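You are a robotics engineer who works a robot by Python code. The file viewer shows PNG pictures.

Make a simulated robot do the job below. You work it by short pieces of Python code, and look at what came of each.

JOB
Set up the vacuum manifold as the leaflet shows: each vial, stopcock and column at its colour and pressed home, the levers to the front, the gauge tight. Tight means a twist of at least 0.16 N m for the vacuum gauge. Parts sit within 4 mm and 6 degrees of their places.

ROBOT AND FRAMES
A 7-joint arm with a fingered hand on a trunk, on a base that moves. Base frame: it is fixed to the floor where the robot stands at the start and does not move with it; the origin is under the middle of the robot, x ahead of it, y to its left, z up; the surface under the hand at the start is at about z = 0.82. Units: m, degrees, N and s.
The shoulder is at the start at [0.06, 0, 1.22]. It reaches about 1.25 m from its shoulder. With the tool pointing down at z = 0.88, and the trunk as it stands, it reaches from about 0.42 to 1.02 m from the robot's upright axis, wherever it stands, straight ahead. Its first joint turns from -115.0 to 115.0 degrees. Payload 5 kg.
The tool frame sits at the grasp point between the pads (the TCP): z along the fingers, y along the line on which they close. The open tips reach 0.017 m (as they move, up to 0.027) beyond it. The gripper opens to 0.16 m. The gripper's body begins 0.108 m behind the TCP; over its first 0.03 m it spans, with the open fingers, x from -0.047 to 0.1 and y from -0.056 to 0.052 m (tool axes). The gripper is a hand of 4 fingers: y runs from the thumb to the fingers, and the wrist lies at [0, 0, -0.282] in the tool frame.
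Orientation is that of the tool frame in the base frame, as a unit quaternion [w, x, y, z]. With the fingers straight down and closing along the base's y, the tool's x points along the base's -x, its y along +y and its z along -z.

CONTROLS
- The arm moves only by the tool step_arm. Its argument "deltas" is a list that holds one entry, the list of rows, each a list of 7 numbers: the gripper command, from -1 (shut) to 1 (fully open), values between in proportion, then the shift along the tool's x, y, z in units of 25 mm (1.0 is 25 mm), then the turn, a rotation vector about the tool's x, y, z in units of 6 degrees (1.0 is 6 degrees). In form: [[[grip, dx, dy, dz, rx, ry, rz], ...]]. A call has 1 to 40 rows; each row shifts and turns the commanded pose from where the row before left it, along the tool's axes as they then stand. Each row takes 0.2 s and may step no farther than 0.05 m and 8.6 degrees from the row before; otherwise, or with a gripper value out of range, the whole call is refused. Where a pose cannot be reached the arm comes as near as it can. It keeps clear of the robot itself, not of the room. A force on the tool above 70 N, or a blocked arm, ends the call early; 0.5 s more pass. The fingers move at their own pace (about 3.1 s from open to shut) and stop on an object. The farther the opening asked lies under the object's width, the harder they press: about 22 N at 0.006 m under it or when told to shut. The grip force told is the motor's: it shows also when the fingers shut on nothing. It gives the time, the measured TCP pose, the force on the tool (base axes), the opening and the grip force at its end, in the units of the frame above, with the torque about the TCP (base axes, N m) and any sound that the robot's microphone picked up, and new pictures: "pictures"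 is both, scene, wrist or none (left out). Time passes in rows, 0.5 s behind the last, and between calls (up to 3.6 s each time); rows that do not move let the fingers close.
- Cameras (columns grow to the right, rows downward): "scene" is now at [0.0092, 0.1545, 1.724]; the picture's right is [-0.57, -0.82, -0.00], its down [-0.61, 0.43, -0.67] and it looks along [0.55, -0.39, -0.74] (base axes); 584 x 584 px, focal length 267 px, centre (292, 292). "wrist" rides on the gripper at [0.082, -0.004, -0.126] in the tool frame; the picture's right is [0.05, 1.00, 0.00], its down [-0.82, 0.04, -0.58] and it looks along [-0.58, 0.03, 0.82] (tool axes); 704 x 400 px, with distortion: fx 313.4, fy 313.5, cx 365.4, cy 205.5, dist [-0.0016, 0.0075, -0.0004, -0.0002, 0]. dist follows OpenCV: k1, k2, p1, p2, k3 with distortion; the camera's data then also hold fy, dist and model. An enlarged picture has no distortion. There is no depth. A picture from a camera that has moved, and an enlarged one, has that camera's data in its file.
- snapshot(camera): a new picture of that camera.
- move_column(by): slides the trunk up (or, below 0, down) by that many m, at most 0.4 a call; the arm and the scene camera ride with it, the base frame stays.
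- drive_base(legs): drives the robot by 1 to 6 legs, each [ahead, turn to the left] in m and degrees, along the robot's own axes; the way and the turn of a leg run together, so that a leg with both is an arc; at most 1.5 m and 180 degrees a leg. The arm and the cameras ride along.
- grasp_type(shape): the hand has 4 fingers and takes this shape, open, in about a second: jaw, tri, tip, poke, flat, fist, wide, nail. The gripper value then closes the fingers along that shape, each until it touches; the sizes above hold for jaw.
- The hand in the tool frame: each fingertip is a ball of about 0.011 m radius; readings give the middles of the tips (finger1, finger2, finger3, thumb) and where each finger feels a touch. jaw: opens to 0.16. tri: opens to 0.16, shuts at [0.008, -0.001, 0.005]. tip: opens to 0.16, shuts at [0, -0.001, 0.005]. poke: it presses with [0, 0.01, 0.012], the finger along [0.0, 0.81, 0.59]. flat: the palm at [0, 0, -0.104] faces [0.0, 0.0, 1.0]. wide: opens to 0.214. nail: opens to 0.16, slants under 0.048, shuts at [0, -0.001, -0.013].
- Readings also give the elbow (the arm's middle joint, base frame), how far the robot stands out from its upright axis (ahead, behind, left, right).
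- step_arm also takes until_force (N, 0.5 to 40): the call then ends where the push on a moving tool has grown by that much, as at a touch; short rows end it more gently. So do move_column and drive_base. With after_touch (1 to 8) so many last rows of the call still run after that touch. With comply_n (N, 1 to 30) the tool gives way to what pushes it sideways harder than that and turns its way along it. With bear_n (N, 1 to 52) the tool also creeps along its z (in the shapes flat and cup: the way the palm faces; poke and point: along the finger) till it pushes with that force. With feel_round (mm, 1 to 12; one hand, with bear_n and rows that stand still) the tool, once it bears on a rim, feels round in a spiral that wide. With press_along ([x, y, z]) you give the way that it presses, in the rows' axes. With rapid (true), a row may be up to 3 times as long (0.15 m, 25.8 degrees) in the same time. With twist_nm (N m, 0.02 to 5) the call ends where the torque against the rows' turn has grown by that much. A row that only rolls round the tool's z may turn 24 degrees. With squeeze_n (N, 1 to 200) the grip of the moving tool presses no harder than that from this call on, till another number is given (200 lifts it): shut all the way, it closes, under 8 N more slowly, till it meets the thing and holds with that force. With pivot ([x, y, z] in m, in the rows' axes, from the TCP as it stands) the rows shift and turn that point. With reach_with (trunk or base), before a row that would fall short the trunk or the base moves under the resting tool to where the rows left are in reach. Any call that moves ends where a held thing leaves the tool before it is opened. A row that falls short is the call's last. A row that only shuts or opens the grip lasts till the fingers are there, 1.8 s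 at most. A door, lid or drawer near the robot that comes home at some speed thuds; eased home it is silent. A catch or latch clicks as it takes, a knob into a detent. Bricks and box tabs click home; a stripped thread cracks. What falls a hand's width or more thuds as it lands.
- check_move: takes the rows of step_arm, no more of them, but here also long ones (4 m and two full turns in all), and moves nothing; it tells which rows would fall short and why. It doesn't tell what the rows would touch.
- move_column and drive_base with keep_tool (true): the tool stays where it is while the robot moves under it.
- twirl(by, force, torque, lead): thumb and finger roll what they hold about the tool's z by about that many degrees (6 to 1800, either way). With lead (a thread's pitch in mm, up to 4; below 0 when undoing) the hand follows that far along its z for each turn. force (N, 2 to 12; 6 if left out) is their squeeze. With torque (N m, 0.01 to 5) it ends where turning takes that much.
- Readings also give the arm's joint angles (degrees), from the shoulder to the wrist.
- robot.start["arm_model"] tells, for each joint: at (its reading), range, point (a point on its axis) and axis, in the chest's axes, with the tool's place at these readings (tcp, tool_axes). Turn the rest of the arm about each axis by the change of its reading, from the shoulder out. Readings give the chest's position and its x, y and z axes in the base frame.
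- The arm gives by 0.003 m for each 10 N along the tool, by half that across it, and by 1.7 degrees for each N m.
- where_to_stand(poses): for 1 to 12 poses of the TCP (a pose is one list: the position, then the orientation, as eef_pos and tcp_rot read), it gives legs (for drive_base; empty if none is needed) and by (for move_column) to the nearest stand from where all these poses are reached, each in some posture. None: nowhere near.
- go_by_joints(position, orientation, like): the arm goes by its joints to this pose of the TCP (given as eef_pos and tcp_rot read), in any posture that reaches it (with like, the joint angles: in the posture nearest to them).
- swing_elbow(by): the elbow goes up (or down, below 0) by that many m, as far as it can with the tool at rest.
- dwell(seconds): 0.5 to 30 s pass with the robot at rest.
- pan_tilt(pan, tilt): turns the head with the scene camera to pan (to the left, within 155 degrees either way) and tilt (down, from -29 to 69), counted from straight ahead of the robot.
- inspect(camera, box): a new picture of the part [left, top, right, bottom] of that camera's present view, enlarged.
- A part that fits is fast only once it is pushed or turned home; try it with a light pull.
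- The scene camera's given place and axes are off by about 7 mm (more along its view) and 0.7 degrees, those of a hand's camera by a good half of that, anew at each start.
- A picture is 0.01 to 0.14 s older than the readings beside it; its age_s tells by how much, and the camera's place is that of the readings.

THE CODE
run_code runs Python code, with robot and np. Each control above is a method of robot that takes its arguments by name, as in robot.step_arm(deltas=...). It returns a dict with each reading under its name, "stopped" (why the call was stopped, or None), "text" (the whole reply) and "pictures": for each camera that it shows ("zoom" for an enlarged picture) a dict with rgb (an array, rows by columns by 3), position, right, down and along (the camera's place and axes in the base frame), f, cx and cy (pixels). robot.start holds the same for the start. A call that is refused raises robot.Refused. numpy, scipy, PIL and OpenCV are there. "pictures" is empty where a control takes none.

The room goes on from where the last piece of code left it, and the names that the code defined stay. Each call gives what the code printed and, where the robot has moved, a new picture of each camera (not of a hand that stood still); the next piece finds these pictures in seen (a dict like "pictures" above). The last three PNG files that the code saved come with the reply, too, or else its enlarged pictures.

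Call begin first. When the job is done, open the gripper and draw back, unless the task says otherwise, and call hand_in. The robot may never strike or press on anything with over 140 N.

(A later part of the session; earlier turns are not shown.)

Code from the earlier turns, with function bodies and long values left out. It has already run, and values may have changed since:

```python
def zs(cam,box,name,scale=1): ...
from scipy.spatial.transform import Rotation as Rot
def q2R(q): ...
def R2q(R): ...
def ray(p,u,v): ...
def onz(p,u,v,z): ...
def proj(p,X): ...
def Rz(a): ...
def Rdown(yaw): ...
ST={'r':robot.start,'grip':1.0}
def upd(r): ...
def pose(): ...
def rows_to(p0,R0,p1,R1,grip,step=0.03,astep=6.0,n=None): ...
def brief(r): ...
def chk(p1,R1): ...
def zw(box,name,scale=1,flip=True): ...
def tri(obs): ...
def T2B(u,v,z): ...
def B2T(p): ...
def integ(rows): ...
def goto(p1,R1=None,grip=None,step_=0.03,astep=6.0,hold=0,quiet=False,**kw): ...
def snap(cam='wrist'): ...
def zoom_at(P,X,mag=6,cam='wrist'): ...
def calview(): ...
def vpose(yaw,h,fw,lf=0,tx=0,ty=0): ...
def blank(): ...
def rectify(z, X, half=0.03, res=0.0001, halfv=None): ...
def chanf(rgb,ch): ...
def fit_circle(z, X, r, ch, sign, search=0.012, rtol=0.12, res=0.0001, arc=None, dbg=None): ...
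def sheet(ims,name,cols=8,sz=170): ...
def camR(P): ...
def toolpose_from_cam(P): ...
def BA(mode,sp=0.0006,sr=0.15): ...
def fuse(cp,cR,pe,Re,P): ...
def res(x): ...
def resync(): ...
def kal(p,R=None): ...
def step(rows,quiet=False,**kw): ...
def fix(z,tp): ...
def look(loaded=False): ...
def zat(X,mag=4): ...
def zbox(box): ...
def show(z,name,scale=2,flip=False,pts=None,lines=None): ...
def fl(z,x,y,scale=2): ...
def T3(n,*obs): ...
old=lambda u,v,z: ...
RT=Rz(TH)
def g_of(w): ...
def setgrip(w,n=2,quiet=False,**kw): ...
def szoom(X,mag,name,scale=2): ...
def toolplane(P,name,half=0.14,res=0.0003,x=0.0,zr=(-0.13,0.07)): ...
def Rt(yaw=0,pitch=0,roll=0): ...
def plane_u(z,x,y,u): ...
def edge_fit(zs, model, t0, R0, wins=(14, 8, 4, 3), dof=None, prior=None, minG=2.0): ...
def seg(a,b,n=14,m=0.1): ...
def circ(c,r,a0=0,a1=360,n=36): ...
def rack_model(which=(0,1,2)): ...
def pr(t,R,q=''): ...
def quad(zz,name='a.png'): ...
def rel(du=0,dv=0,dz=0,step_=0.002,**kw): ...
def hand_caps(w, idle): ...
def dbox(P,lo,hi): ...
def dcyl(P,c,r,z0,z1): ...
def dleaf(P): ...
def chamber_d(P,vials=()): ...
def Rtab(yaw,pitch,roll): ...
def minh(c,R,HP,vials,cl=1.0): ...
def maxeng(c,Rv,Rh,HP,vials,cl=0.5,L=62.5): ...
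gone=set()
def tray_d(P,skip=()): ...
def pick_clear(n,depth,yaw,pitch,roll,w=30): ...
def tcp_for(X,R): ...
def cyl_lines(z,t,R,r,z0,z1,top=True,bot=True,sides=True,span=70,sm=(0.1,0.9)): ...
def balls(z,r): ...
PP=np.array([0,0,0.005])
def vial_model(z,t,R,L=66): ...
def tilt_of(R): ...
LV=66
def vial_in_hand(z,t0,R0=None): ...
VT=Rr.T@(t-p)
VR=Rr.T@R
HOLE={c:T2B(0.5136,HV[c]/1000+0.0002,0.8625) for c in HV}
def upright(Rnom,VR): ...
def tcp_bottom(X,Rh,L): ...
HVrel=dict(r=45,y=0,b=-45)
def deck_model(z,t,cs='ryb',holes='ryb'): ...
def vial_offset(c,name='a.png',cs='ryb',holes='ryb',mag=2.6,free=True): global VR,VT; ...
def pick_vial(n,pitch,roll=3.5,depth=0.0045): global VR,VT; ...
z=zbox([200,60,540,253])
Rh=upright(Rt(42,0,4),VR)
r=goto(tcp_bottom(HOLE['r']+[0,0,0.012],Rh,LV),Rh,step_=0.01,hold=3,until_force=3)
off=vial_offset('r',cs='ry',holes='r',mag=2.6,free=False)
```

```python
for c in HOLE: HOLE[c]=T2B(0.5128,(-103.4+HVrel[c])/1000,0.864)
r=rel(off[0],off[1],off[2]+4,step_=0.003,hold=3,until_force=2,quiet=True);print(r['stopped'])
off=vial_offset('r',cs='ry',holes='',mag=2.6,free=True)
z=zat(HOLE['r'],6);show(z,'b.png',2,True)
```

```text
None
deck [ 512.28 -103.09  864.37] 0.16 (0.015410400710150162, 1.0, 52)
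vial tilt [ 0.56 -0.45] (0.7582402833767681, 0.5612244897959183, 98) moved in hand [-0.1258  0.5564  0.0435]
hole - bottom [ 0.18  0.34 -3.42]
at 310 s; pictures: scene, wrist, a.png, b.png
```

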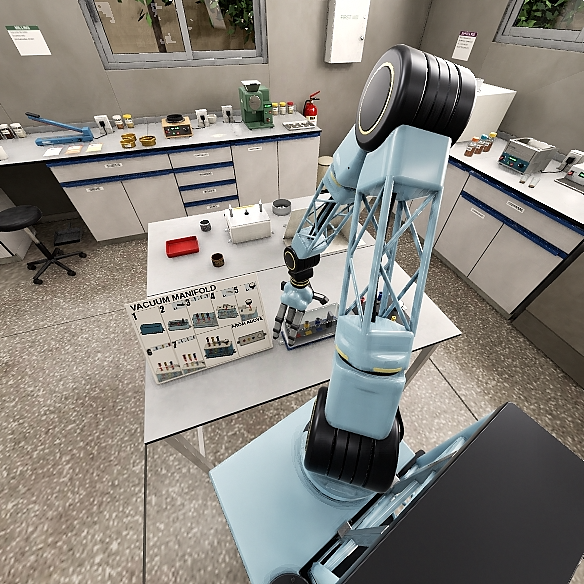

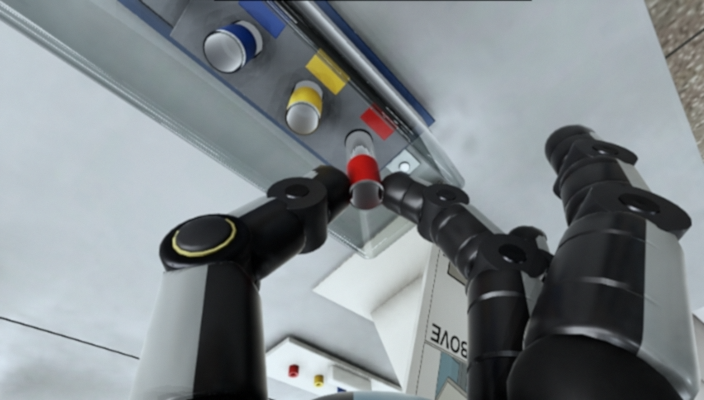

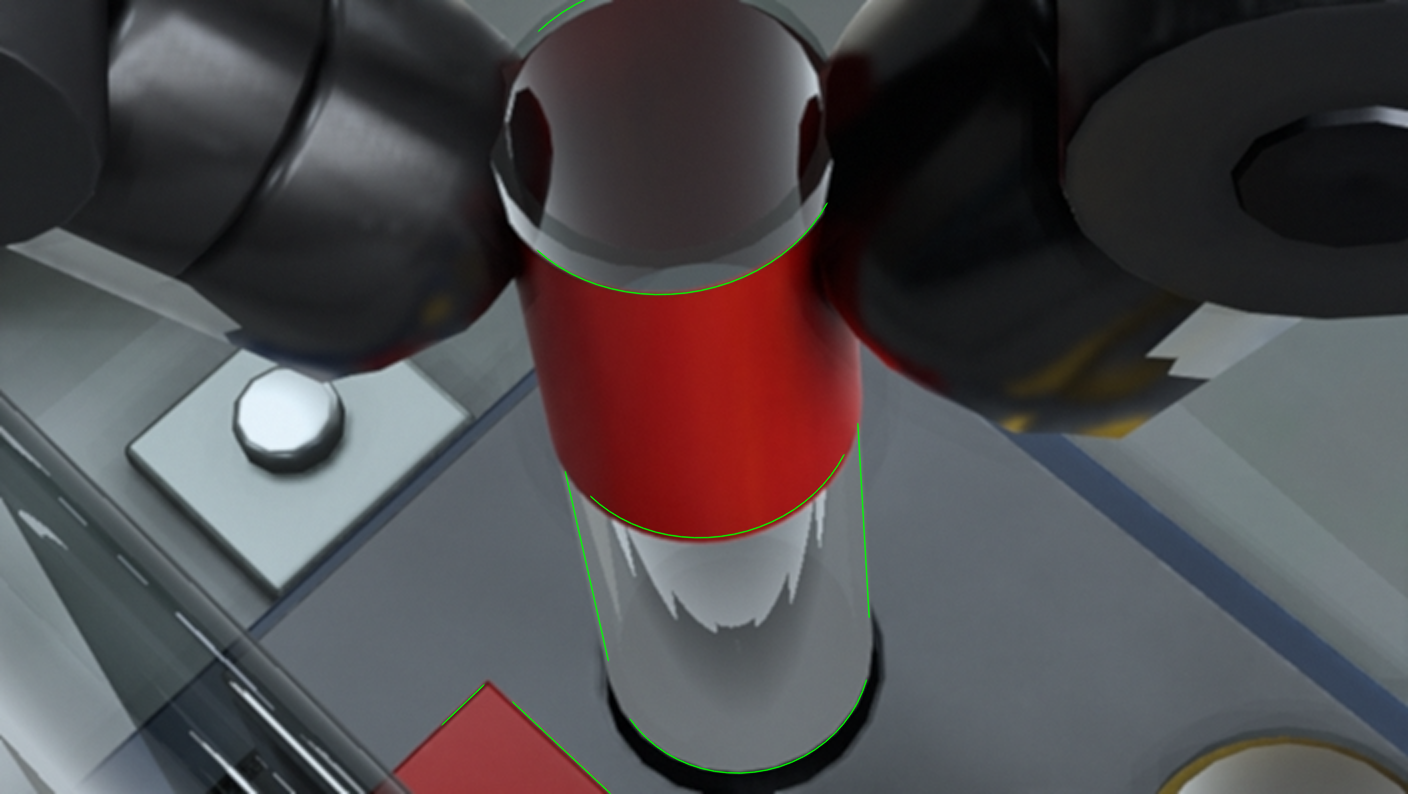

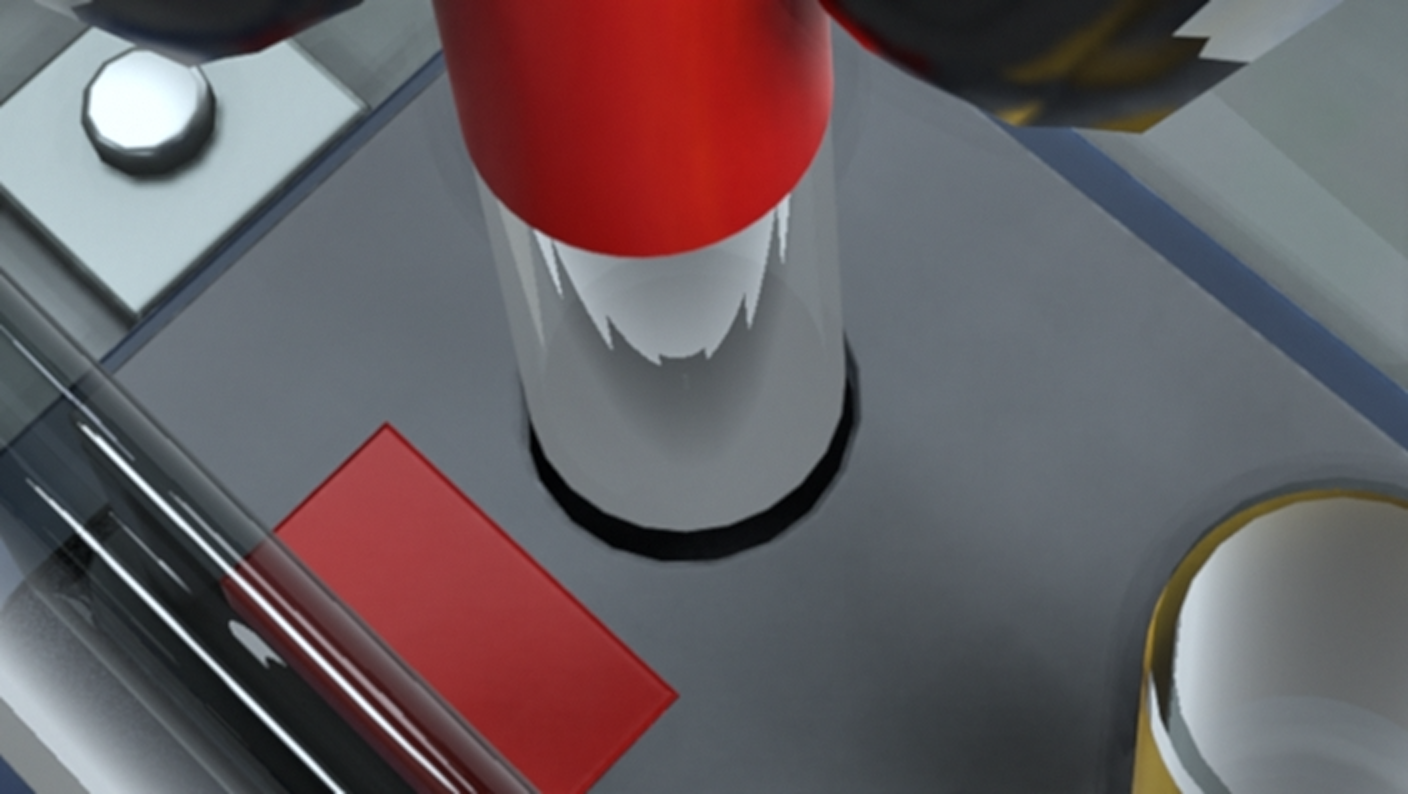

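```python
z0=ST['cp'][2]
r=rel(0,0,-24,step_=0.001,hold=2,until_force=1.8)
print('went',(z0-pose()[0][2])*1000)
look();z=zbox([200,60,640,310]);show(z,'a.png',2,True)
```

```text
t=312.4 p=[ 0.48   -0.1901  0.9276] rpy=[ 5.08  0.54 27.12] F=[0.4, -0.2, 0.9] T=[-0.01, 0.0, -0.03] open=0.0143 ff=8.4 stop=stopped in row 9: the force on the tool changed by as much as was asked; the commanded pose now lies on the row's line, as far along as the tool got {'touch': [None, [0.0008, 0.008, 0.0043], None, [-0.0004, -0.0093, 0.0039]], "joints allow a turn about the tool's z of": [360.0, -90.0], 'stopped in row 9': "the force on the tool changed by as much as was asked; the commanded pose now lies on the row's line, as far along as the tool got"}
went 6.92011095555678
at 312 s; pictures: scene, wrist, a.png
```

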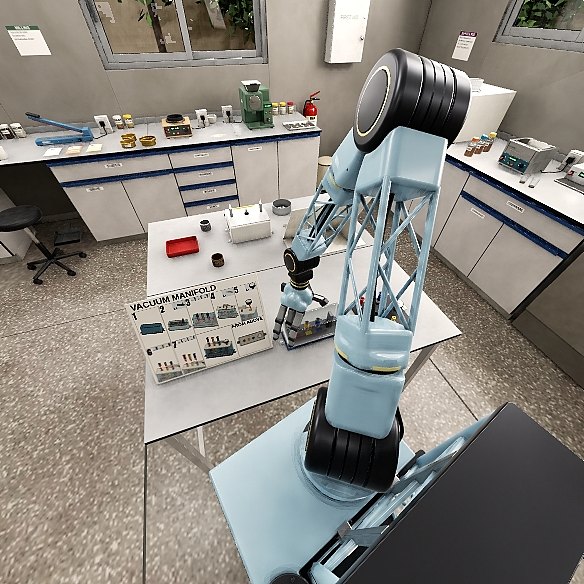

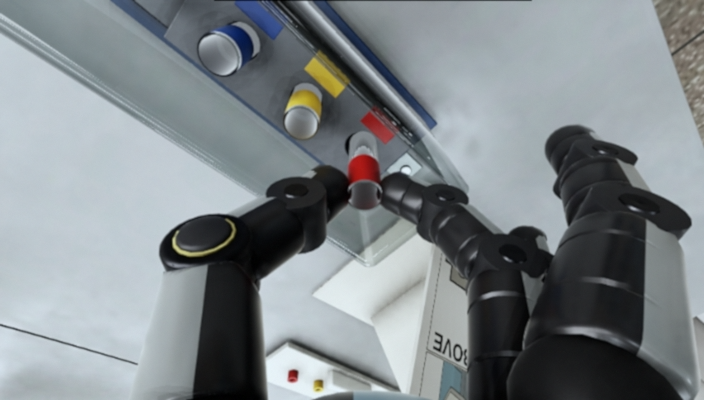

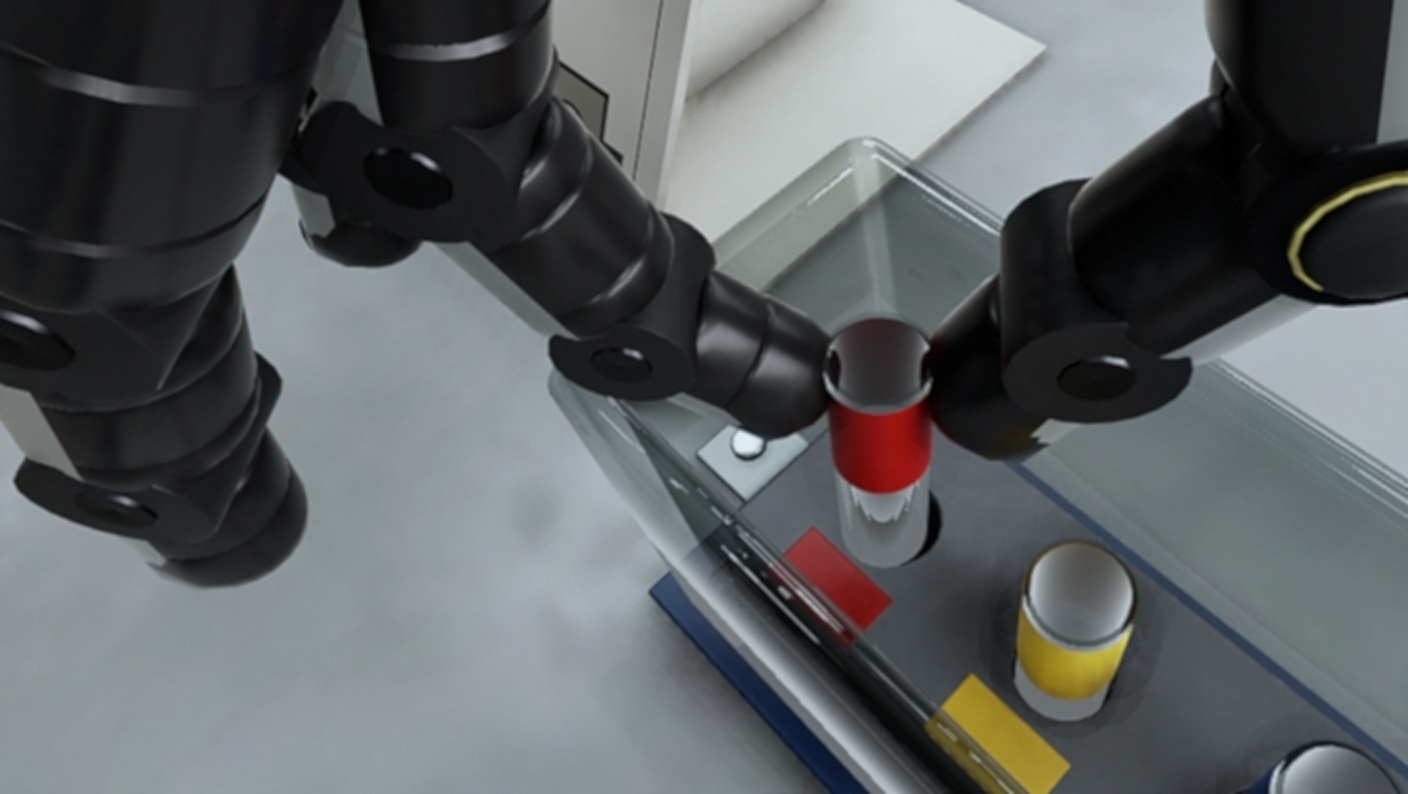

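```python
r=rel(0,0,7,step_=0.002,hold=4)
look();p,Rr=ST['tp'];z2=zat(p+Rr@(VT+VR@[0,0,-0.033]),4.5)
Rg=Rr@Rot.from_rotvec([np.radians(-3),0,0]).as_matrix()@VR
for Rg in [Rr@Rot.from_rotvec([np.radians(a),0,0]).as_matrix()@VR for a in (-4,-2)]:
    tv,Rv,q,Mv=vial_in_hand(z2,p+Rr@VT,Rg);print(tilt_of(Rv),q,Rr.T@(tv-p)*1000,VT*1000,Rr.T@Rv[:,2])
show(z2,'a.png',2,True,lines=[tv+L@Rv.T for L in Mv])
```

```text
t=314.0 p=[ 0.4814 -0.1904  0.9353] rpy=[ 5.08  0.54 27.12] F=[0.8, 1.1, 0.2] T=[0.01, 0.02, 0.03] open=0.0142 ff=7.4 stop=None {'mean force': [-0.02, -0.22, -0.3], 'touch': [None, [0.0003, 0.0085, 0.0049], None, [-0.0017, -0.0086, 0.0033]], "joints allow a turn about the tool's z of": [360.0, -90.0]}
[ 2.18 -2.55] (0.7372156463866195, 0.6060606060606061, 99) [-0.6193  0.0061  0.9705] [-0.5081  1.0942  1.0681] [ 0.0115  0.03   -0.9995]
[ 2.16 -2.53] (0.6357240134867157, 0.6020408163265306, 98) [-0.6277 -0.0122  0.9688] [-0.5081  1.0942  1.0681] [ 0.0116  0.0304 -0.9995]
at 314 s; pictures: scene, wrist, a.png
```

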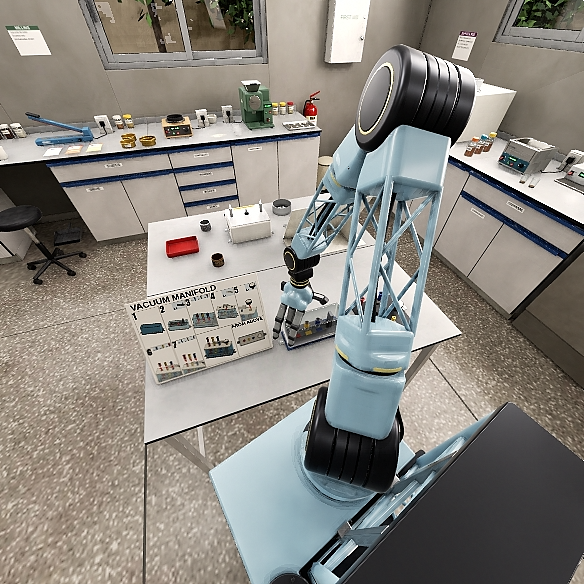

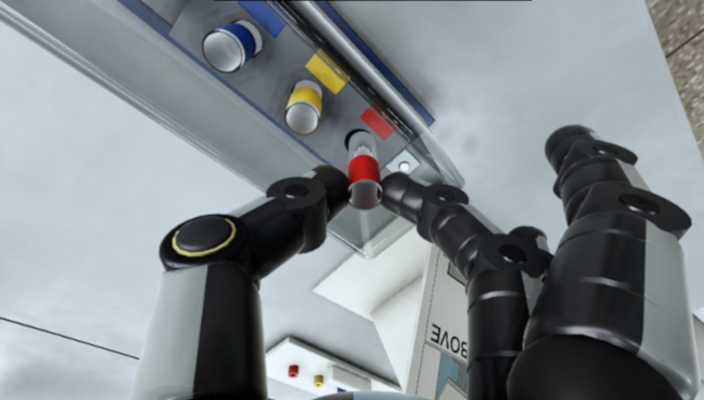

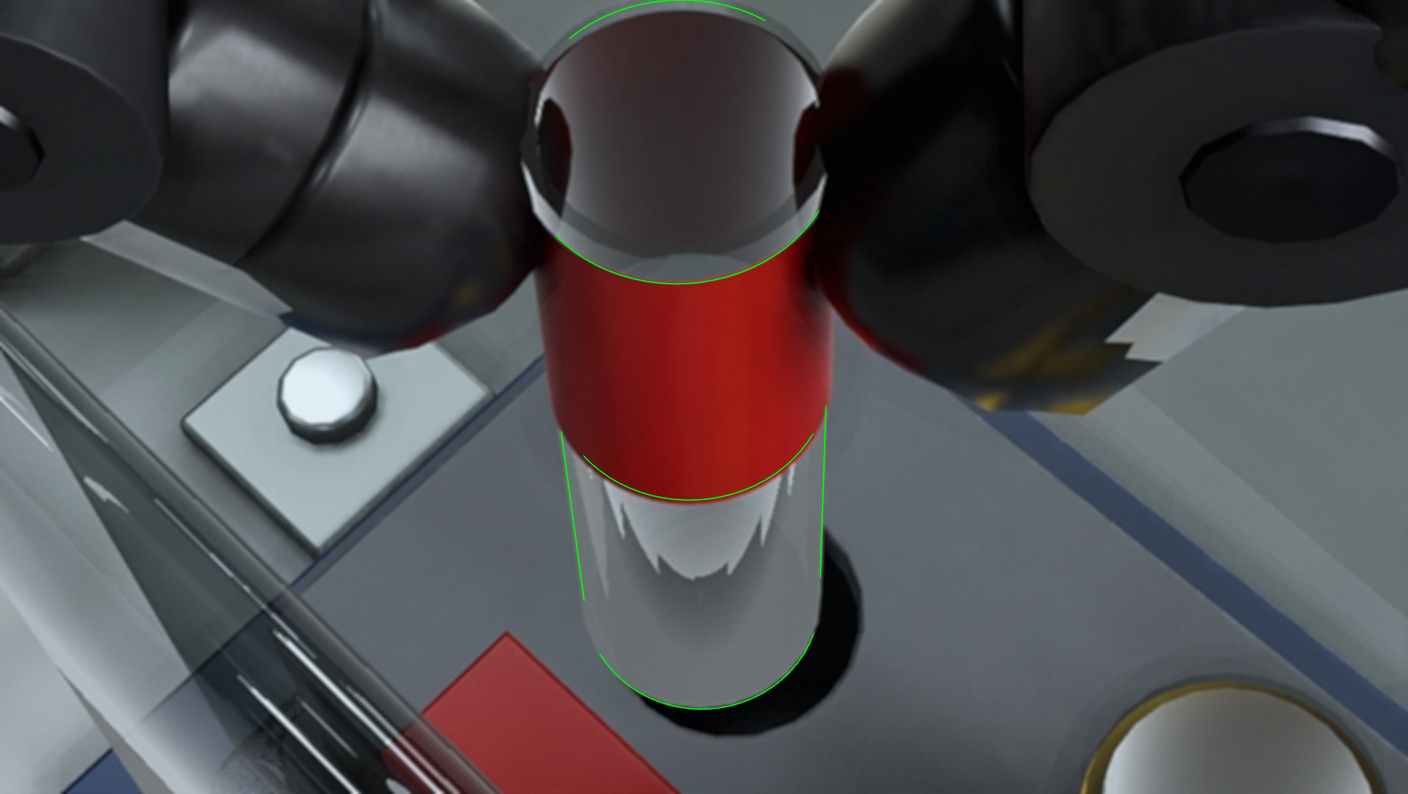

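```python
LV=65
def vial_model(z,t,R,L=65):
    c=R.T@(z['position']-t);az=np.degrees(np.arctan2(c[1],c[0]))
    return cyl_lines(z,t,R,9.15,-30,-2,span=55,sides=False)+cyl_lines(z,t,R,9.0,-L,-31,top=False,span=65)+[circ((0,0,0),9.0,az+140,az+220,16)]
for dof in ([0,1,2,3,4],):
    t,R,q=edge_fit(z2,vial_model(z2,tv,Rv),tv,Rv,wins=(10,6,4,3),dof=dof);print(tilt_of(R),q,Rr.T@(t-p)*1000)
VT=Rr.T@(t-p);VR=Rr.T@R
off=vial_offset('r',cs='ry',holes='',mag=2.6,free=True)
```

```text
[ 2.7  -1.94] (0.4911419081132068, 0.6814159292035398, 113) [-2.3767  0.0664  4.1965]
deck [ 513.31 -104.14  864.38] 0.18 (0.00794403200186667, 1.0, 52)
vial tilt [ 2.75 -1.92] (0.7184523806759395, 0.6435643564356436, 101) moved in hand [-0.0041  0.0188 -0.0005]
hole - bottom [ 1.   -2.5  -0.89]
at 314 s; pictures: a.png
```

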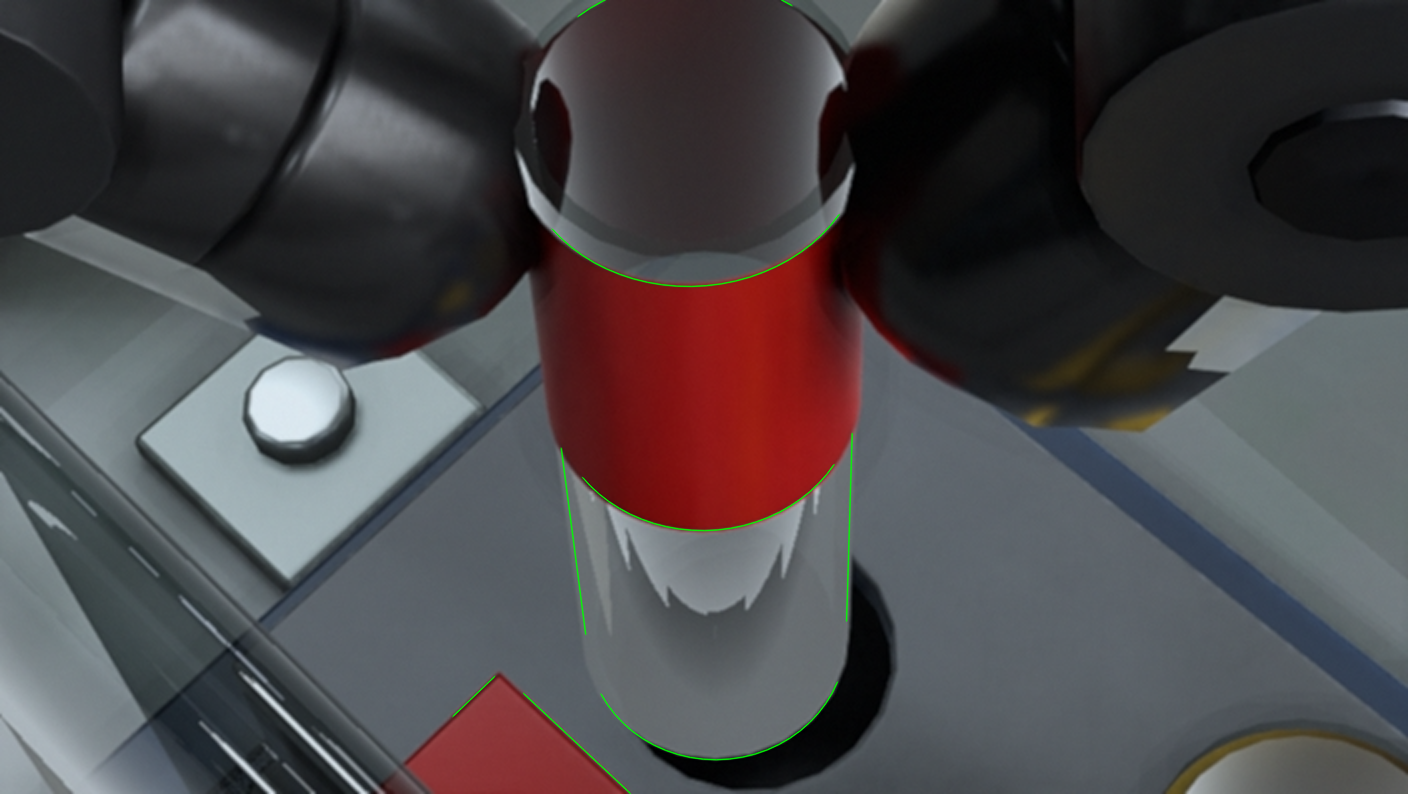

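```python
rel(0,-12,2,hold=1,quiet=True)
zA=ST['cp'][2];cpA=ST['cp'].copy();nA=ST['n']
r=rel(0,0,-14,step_=0.0006,hold=2,until_force=1.5);print(r['text'][:200])
look(True);z=zbox([250,90,480,221]);show(z,'a.png',1.5,True)
print('tool z',ST['tp'][0][2])
r=upd(robot.dwell(seconds=1.5));brief(r)
```

```text
t=319.2 p=[ 0.4777 -0.2021  0.9287] rpy=[ 5.08  0.54 27.12] F=[-0.4, -0.6, 0.3] T=[0.0, 0.02, -0.03] open=0.0122 ff=7.4 stop=stopped in row 15: the force on the tool changed by as much as was asked; the commanded pose now lies on the row's line, as far along as the tool got {'touch': [None, [0.0006, 0.0085, 0.0064], None, [-0.001, -0.0076, 0.0049]], "joints allow a turn about the tool's z of": [360.0, -90.0], 'stopped in row 15': "the force on the tool changed by as much as was asked; the commanded pose now lies on the row's line, as far along as the tool got"}
time_s: 319.2
eef_pos: [0.4777, -0.2021, 0.9287]
tcp_rot: [-0.015, -0.234, 0.971, 0.042]
force: [-0.4, -0.6, 0.3]
wrist_torque: [0.0, 0.02, -0.03]
opening: 0.0122
finger_force: 7.4
shape: tip
fingerti
tool z 0.9288198401047995
t=320.7 p=[ 0.4778 -0.2021  0.9286] rpy=[ 5.08  0.54 27.12] F=[-0.4, -0.3, 0.1] T=[-0.01, -0.02, -0.01] open=0.0122 ff=7.9 stop=None {'mean force': [-0.18, 0.11, 1.08], 'touch': [None, [0.0005, 0.0088, 0.0059], None, [-0.001, -0.0082, 0.0049]]}
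at 321 s; pictures: scene, wrist, a.png
```

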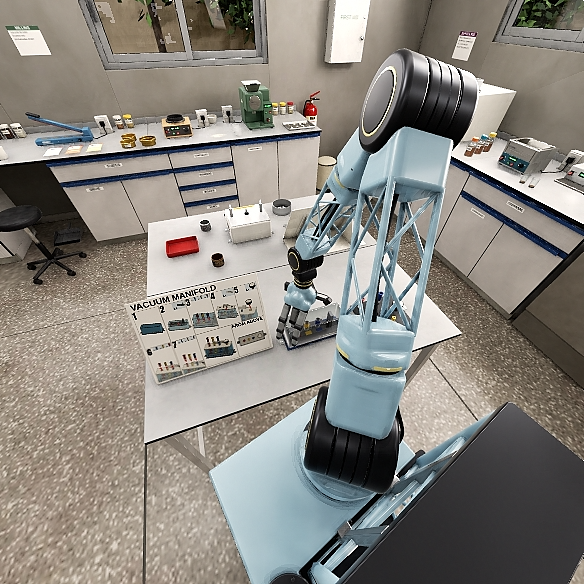

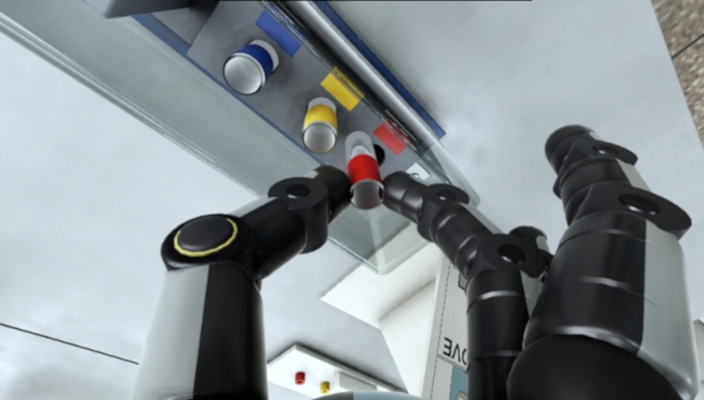

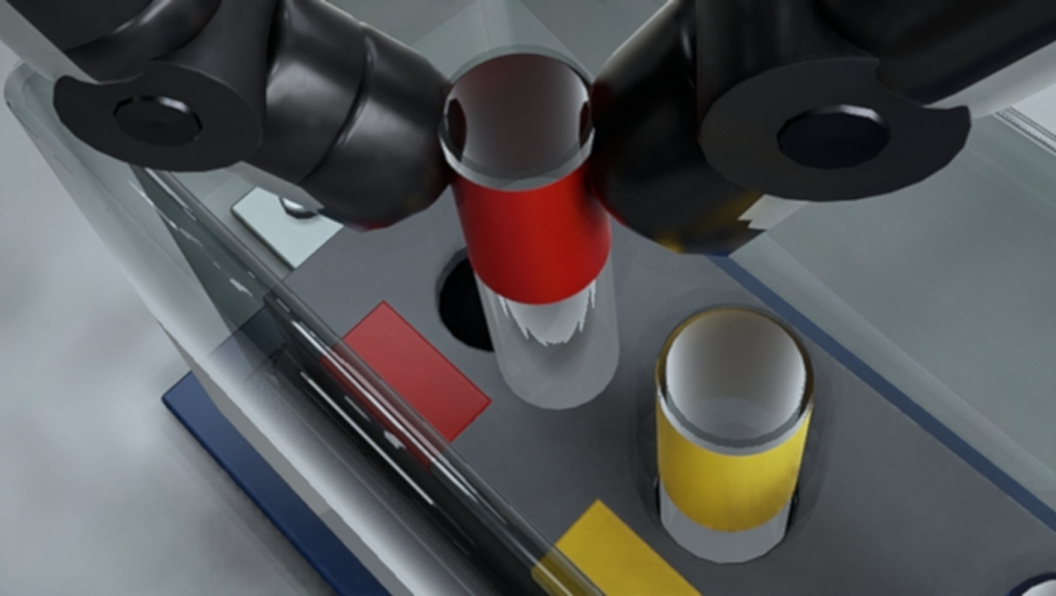

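```python
rel(0,0,4.5,quiet=True);r=rel(0.8,10,0,hold=4,quiet=True)
look();p,Rr=ST['tp'];z2=zat(p+[0,0,-0.033],4.5)
tv,Rv,q,Mv=vial_in_hand(z2,p+Rr@[0.3,0.7,-0.4]/1000,RT);print(tilt_of(Rv),q,Rr.T@(tv-p)*1000)
VT=Rr.T@(tv-p);VR=Rr.T@Rv
off=vial_offset('r',cs='ry',holes='',mag=2.6,free=True)
z=zat(HOLE['r'],6);show(z,'b.png',1,True)
```

```text
[0.12 0.  ] (0.2770357319679928, 0.9074074074074074, 108) [ 0.3834  1.1214 -0.3619]
deck [ 512.59 -103.55  863.88] 0.14 (0.03449131363661175, 1.0, 52)
vial tilt [0.12 0.  ] (0.2723142581867962, 0.96, 100) moved in hand [-0.0064  0.0118  0.001 ]
hole - bottom [-0.34  3.32 -3.9 ]
at 324 s; pictures: scene, wrist, a.png, b.png
```

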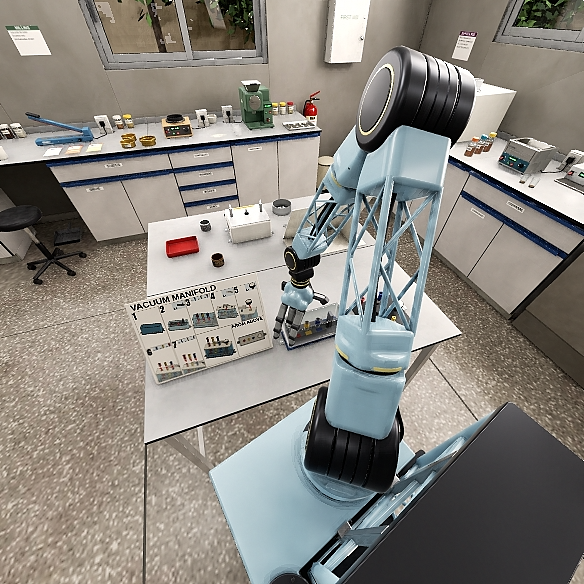

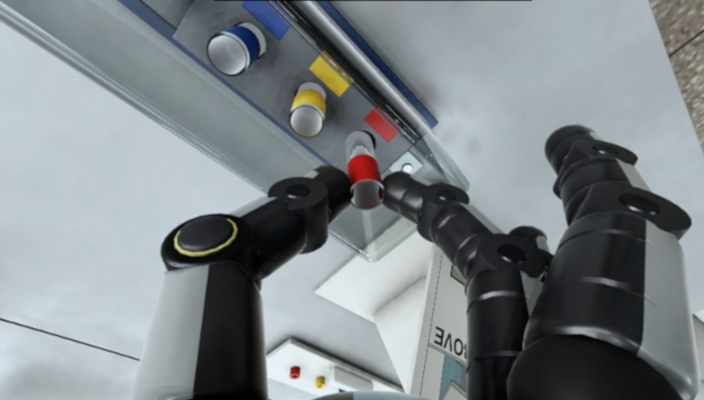

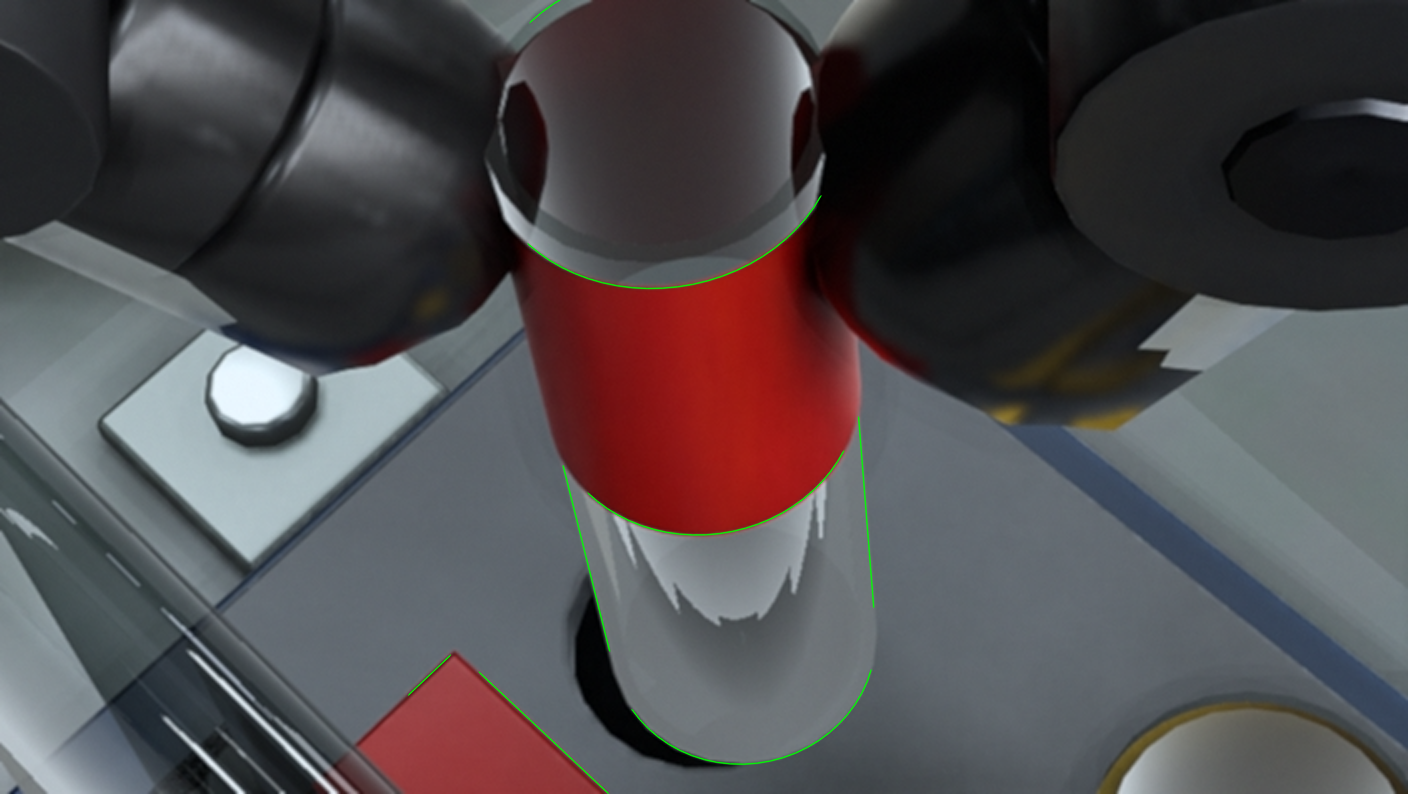

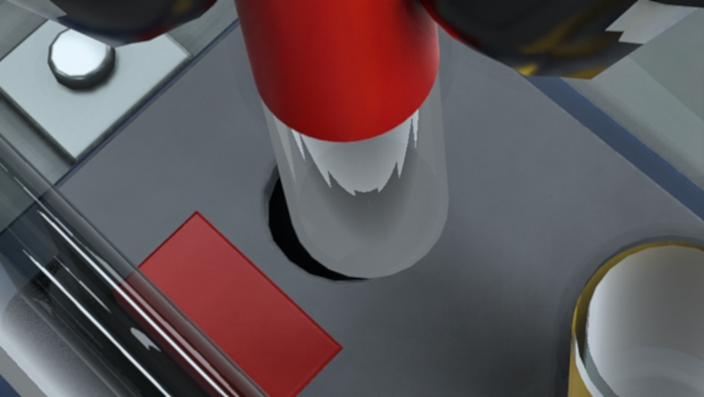

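```python
r=rel(off[0],off[1],off[2]+1.8,step_=0.0015,hold=3,until_force=1.8,quiet=True);print(r['stopped'])
off=vial_offset('r',cs='ry',holes='',mag=2.6,free=True)
if np.hypot(*off[:2])>0.35:
    rel(off[0]*0.8,off[1]*0.8,0,hold=2,quiet=True);off=vial_offset('r',cs='ry',holes='',mag=2.6,free=True)
if np.hypot(*off[:2])<0.6:
    r=rel(0,0,off[2]-4,step_=0.0007,hold=3,until_force=1.5)
    off=vial_offset('r',cs='ry',holes='',mag=2.6,free=True)
z=zat(HOLE['r'],6);show(z,'a.png',1.5,True)
```

```text
None
deck [ 513.   -103.18  864.08] 0.17 (0.039493451619622, 1.0, 52)
vial tilt [0.11 0.01] (0.24455933718626854, 0.96, 100) moved in hand [ 0.0184 -0.0242 -0.002 ]
hole - bottom [ 0.65  0.26 -2.04]
deck [ 512.43 -103.47  864.26] 0.14 (0.01175087376457494, 1.0, 52)
vial tilt [0.14 0.05] (0.2504145639593742, 0.96, 100) moved in hand [ 0.0276 -0.0141 -0.001 ]
hole - bottom [-0.29 -0.01 -1.9 ]
t=328.5 p=[ 0.4817 -0.1907  0.9244] rpy=[ 5.08  0.54 27.12] F=[-0.8, 0.5, -0.3] T=[0.03, 0.0, 0.01] open=0.0117 ff=8.4 stop=None {'mean force': [-0.79, 0.29, 0.19], 'touch': [None, [0.0005, 0.0095, 0.0062], None, [-0.0009, -0.0101, 0.0057]], "joints allow a turn about the tool's z of": [360.0, -90.0]}
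deck [ 512.12 -103.73  864.25] 0.15 (0.010587566530854452, 1.0, 52)
vial tilt [ 0.79 -0.62] (0.2558181040904425, 0.8941176470588236, 85) moved in hand [0.1589 0.7502 0.0585]
hole - bottom [-0.14  0.05  4.37]
at 329 s; pictures: scene, wrist, a.png
```

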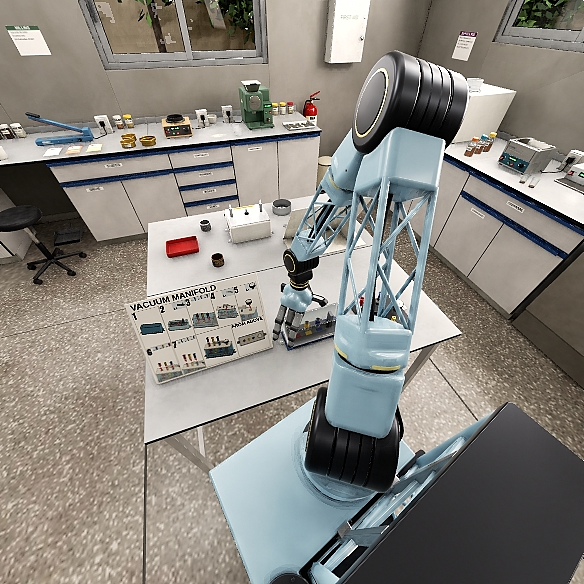

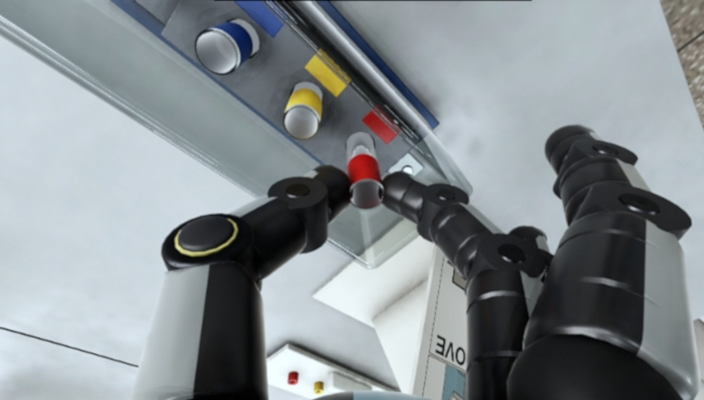

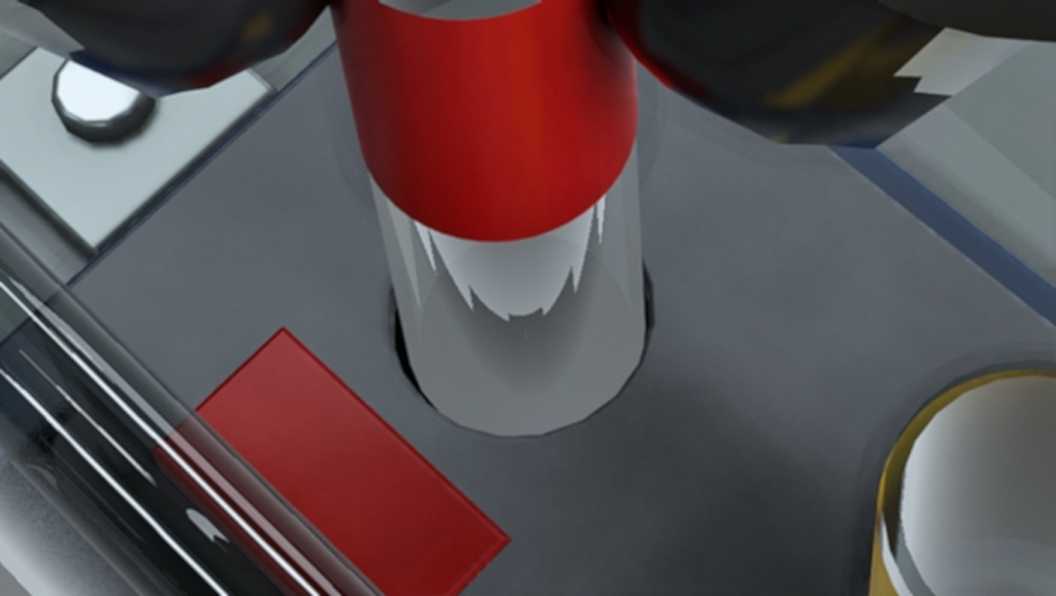

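```python
Qr=RT@Rot.from_euler('x',2.5,degrees=True).as_matrix()@RT.T
c0=HOLE['r']
r=goto(c0+Qr@(ST['cp']-c0),Qr@ST['cR'],step_=0.001,astep=0.8,hold=2)
z0=ST['cp'][2]
r=rel(0,0.7,-12,step_=0.0007,hold=3,until_force=1.5);print('went',(z0-pose()[0][2])*1000)
look(True);z=zbox([250,90,520,243]);show(z,'a.png',1.5,True)
```

```text
t=329.8 p=[ 0.4801 -0.1918  0.9242] rpy=[ 7.02 -1.22 27.05] F=[-0.6, -0.3, -0.8] T=[-0.05, 0.01, -0.01] open=0.0116 ff=7.6 stop=None {'mean force': [0.04, 0.52, -0.12], 'touch': [None, [-0.0001, 0.0088, 0.0058], None, [-0.0011, -0.0107, 0.0037]], "joints allow a turn about the tool's z of": [360.0, -90.0]}
t=330.8 p=[ 0.4804 -0.1924  0.9244] rpy=[ 7.02 -1.22 27.05] F=[-0.7, 0.4, 0.3] T=[-0.02, -0.05, -0.03] open=0.0116 ff=7.4 stop=stopped in row 2: the force on the tool changed by as much as was asked; the commanded pose now lies on the row's line, as far along as the tool got {'touch': [None, [0.0, 0.0086, 0.0063], None, [-0.0008, -0.0116, 0.0045]], "joints allow a turn about the tool's z of": [360.0, -90.0], 'stopped in row 2': "the force on the tool changed by as much as was asked; the commanded pose now lies on the row's line, as far along as the tool got"}
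went 0.07048093275086043
at 331 s; pictures: scene, wrist, a.png
```

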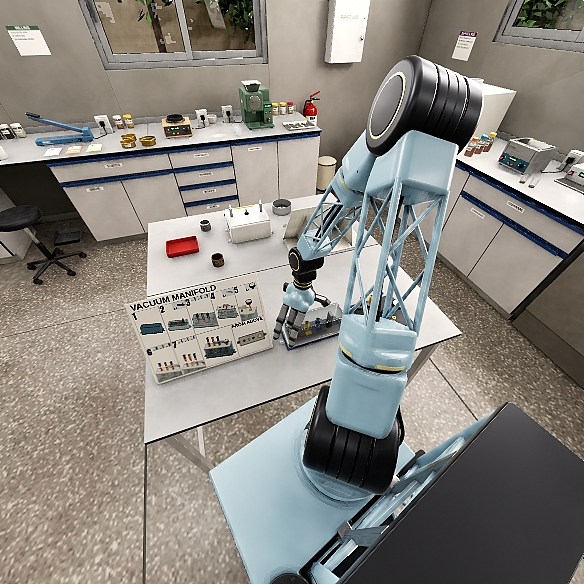

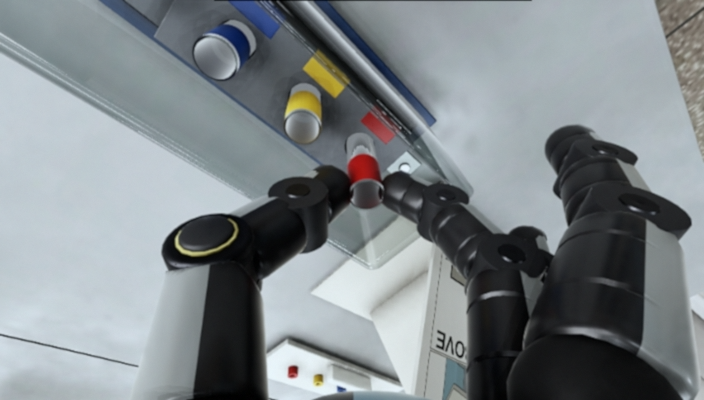

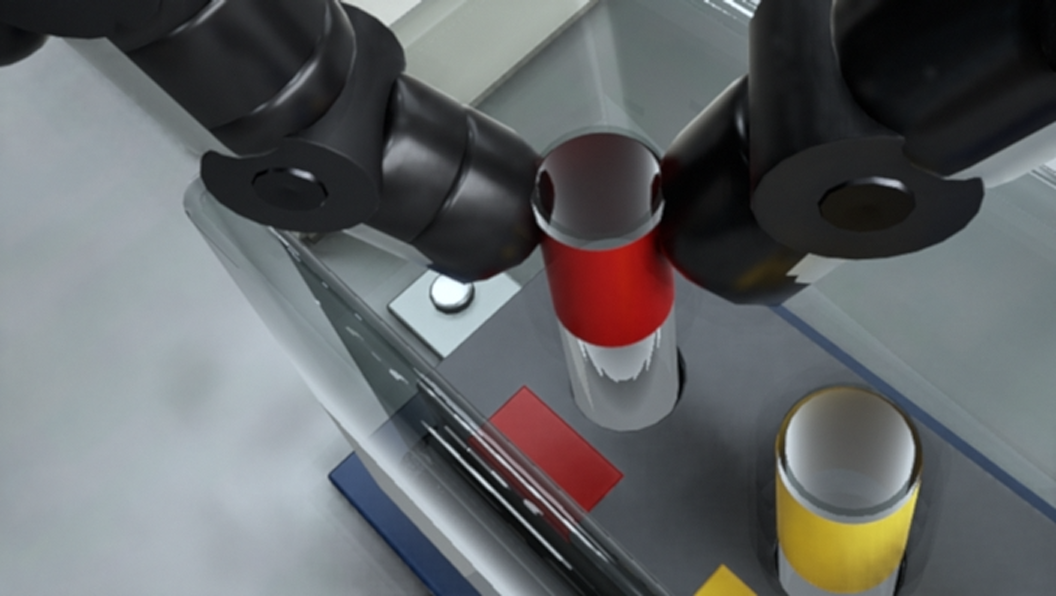

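```python
r=upd(robot.dwell(seconds=1.5));brief(r)
z0=ST['cp'][2]
r=rel(0,0.4,-12,step_=0.0007,hold=3,until_force=2.3);print('went',(z0-pose()[0][2])*1000)
r=upd(robot.dwell(seconds=1.5));brief(r)
look(True);z=zbox([250,90,520,243]);show(z,'a.png',1.5,True)
```

```text
t=332.3 p=[ 0.4804 -0.1924  0.9244] rpy=[ 7.02 -1.22 27.05] F=[-0.4, -0.3, -0.2] T=[-0.05, -0.03, -0.06] open=0.0116 ff=7.8 stop=None {'mean force': [-1.07, 0.37, 0.58], 'touch': [None, [-0.0001, 0.0089, 0.006], None, [-0.0006, -0.0111, 0.0034]]}
t=333.5 p=[ 0.4801 -0.1925  0.9241] rpy=[ 6.91 -1.19 27.05] F=[-0.1, 0.7, 1.8] T=[-0.01, -0.01, 0.0] open=0.0116 ff=8.1 stop=stopped in row 3: the force on the tool changed by as much as was asked; the commanded pose now lies on the row's line, as far along as the tool got {'touch': [None, [0.0002, 0.0086, 0.0061], None, [-0.0009, -0.0093, 0.005]], "joints allow a turn about the tool's z of": [360.0, -90.0], 'stopped in row 3': "the force on the tool changed by as much as was asked; the commanded pose now lies on the row's line, as far along as the tool got"}
went 0.29999999999996696
t=335.0 p=[ 0.4801 -0.1925  0.9242] rpy=[ 7.02 -1.22 27.05] F=[-0.6, 0.8, 1.3] T=[-0.03, 0.0, -0.05] open=0.0116 ff=7.7 stop=None {'mean force': [-0.82, 0.1, 0.71], 'touch': [None, [-0.0001, 0.0091, 0.0059], None, [-0.0015, -0.0087, 0.005]]}
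at 335 s; pictures: scene, wrist, a.png
```

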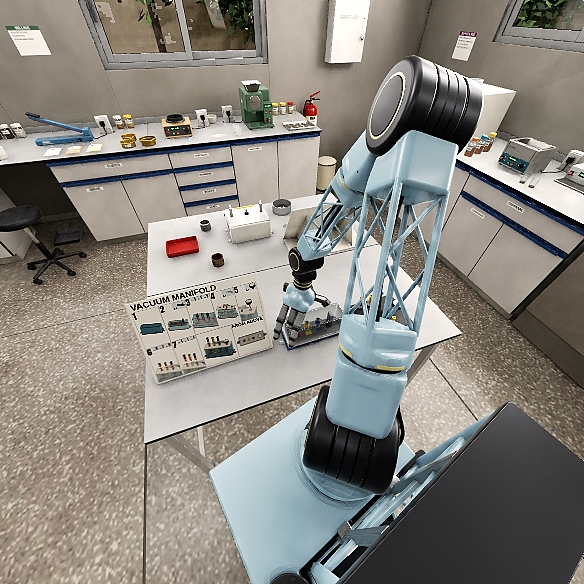

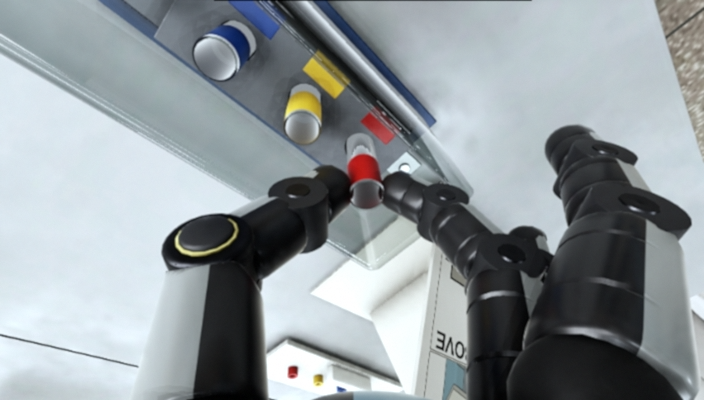

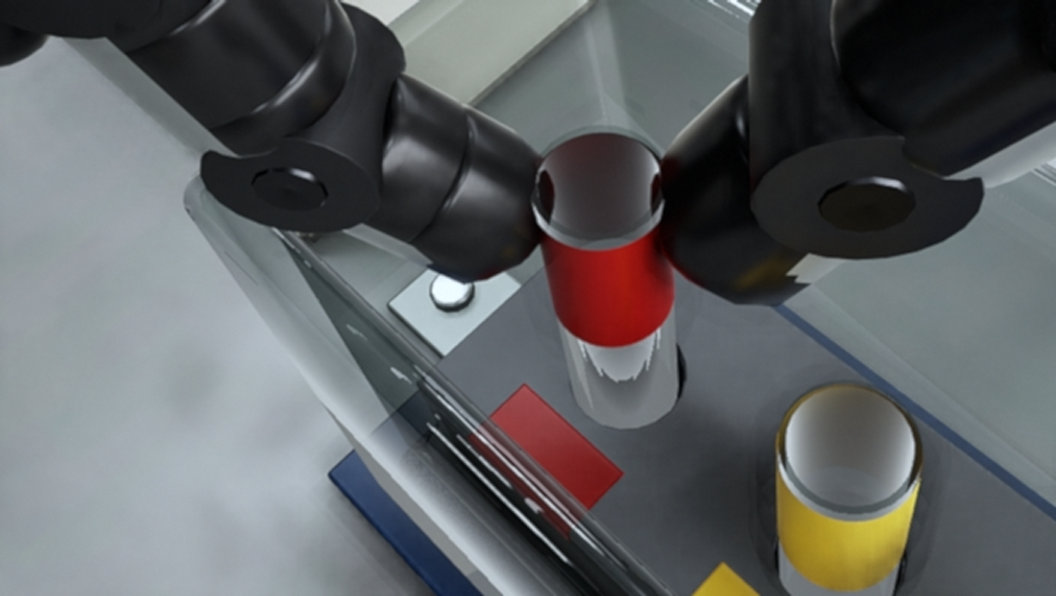

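```python
p,Rr=ST['cp'],ST['cR'];c1=p+Rr@PP;ax=c1-(HOLE['r']);ax/=np.linalg.norm(ax)
Qr=Rot.from_rotvec(ax*np.radians(-8)).as_matrix()
r=goto(c1+Qr@(p-c1)+RT@[-0.0005,0,0],Qr@Rr,step_=0.001,astep=2,hold=4)
z0=ST['cp'][2]
r=rel(0,0.4,-12,step_=0.0007,hold=3,until_force=2.0);print('went',(z0-pose()[0][2])*1000)
r=upd(robot.dwell(seconds=1.5));brief(r)
look(True);z=zbox([250,90,520,243]);show(z,'a.png',1.5,True)
```

```text
t=336.7 p=[ 0.4799 -0.1922  0.923 ] rpy=[ 7.11 -0.62 19.23] F=[-0.3, 0.2, 0.4] T=[0.01, 0.01, 0.02] open=0.0118 ff=7.9 stop=None {'mean force': [0.15, 0.0, -0.01], 'touch': [None, [0.0002, 0.0084, 0.0064], None, [-0.001, -0.0084, 0.0049]], "joints allow a turn about the tool's z of": [360.0, -100.0]}
t=339.0 p=[ 0.4808 -0.1925  0.9174] rpy=[ 7.11 -0.62 19.11] F=[-1.5, -0.9, -0.1] T=[-0.02, -0.03, 0.0] open=0.0118 ff=7.8 stop=stopped in row 9: the force on the tool changed by as much as was asked; the commanded pose now lies on the row's line, as far along as the tool got {'touch': [None, [0.0, 0.0089, 0.0062], None, [-0.0012, -0.0077, 0.005]], "joints allow a turn about the tool's z of": [360.0, -100.0], 'stopped in row 9': "the force on the tool changed by as much as was asked; the commanded pose now lies on the row's line, as far along as the tool got"}
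went 6.148782925803342
t=340.5 p=[ 0.4807 -0.1925  0.9174] rpy=[ 7.11 -0.62 19.11] F=[-0.3, 0.9, 1.0] T=[-0.02, -0.03, 0.0] open=0.0118 ff=8.1 stop=None {'mean force': [-1.02, 0.51, 0.34], 'touch': [None, [-0.0003, 0.009, 0.0062], None, [-0.0014, -0.0077, 0.0047]]}
at 340 s; pictures: scene, wrist, a.png
```

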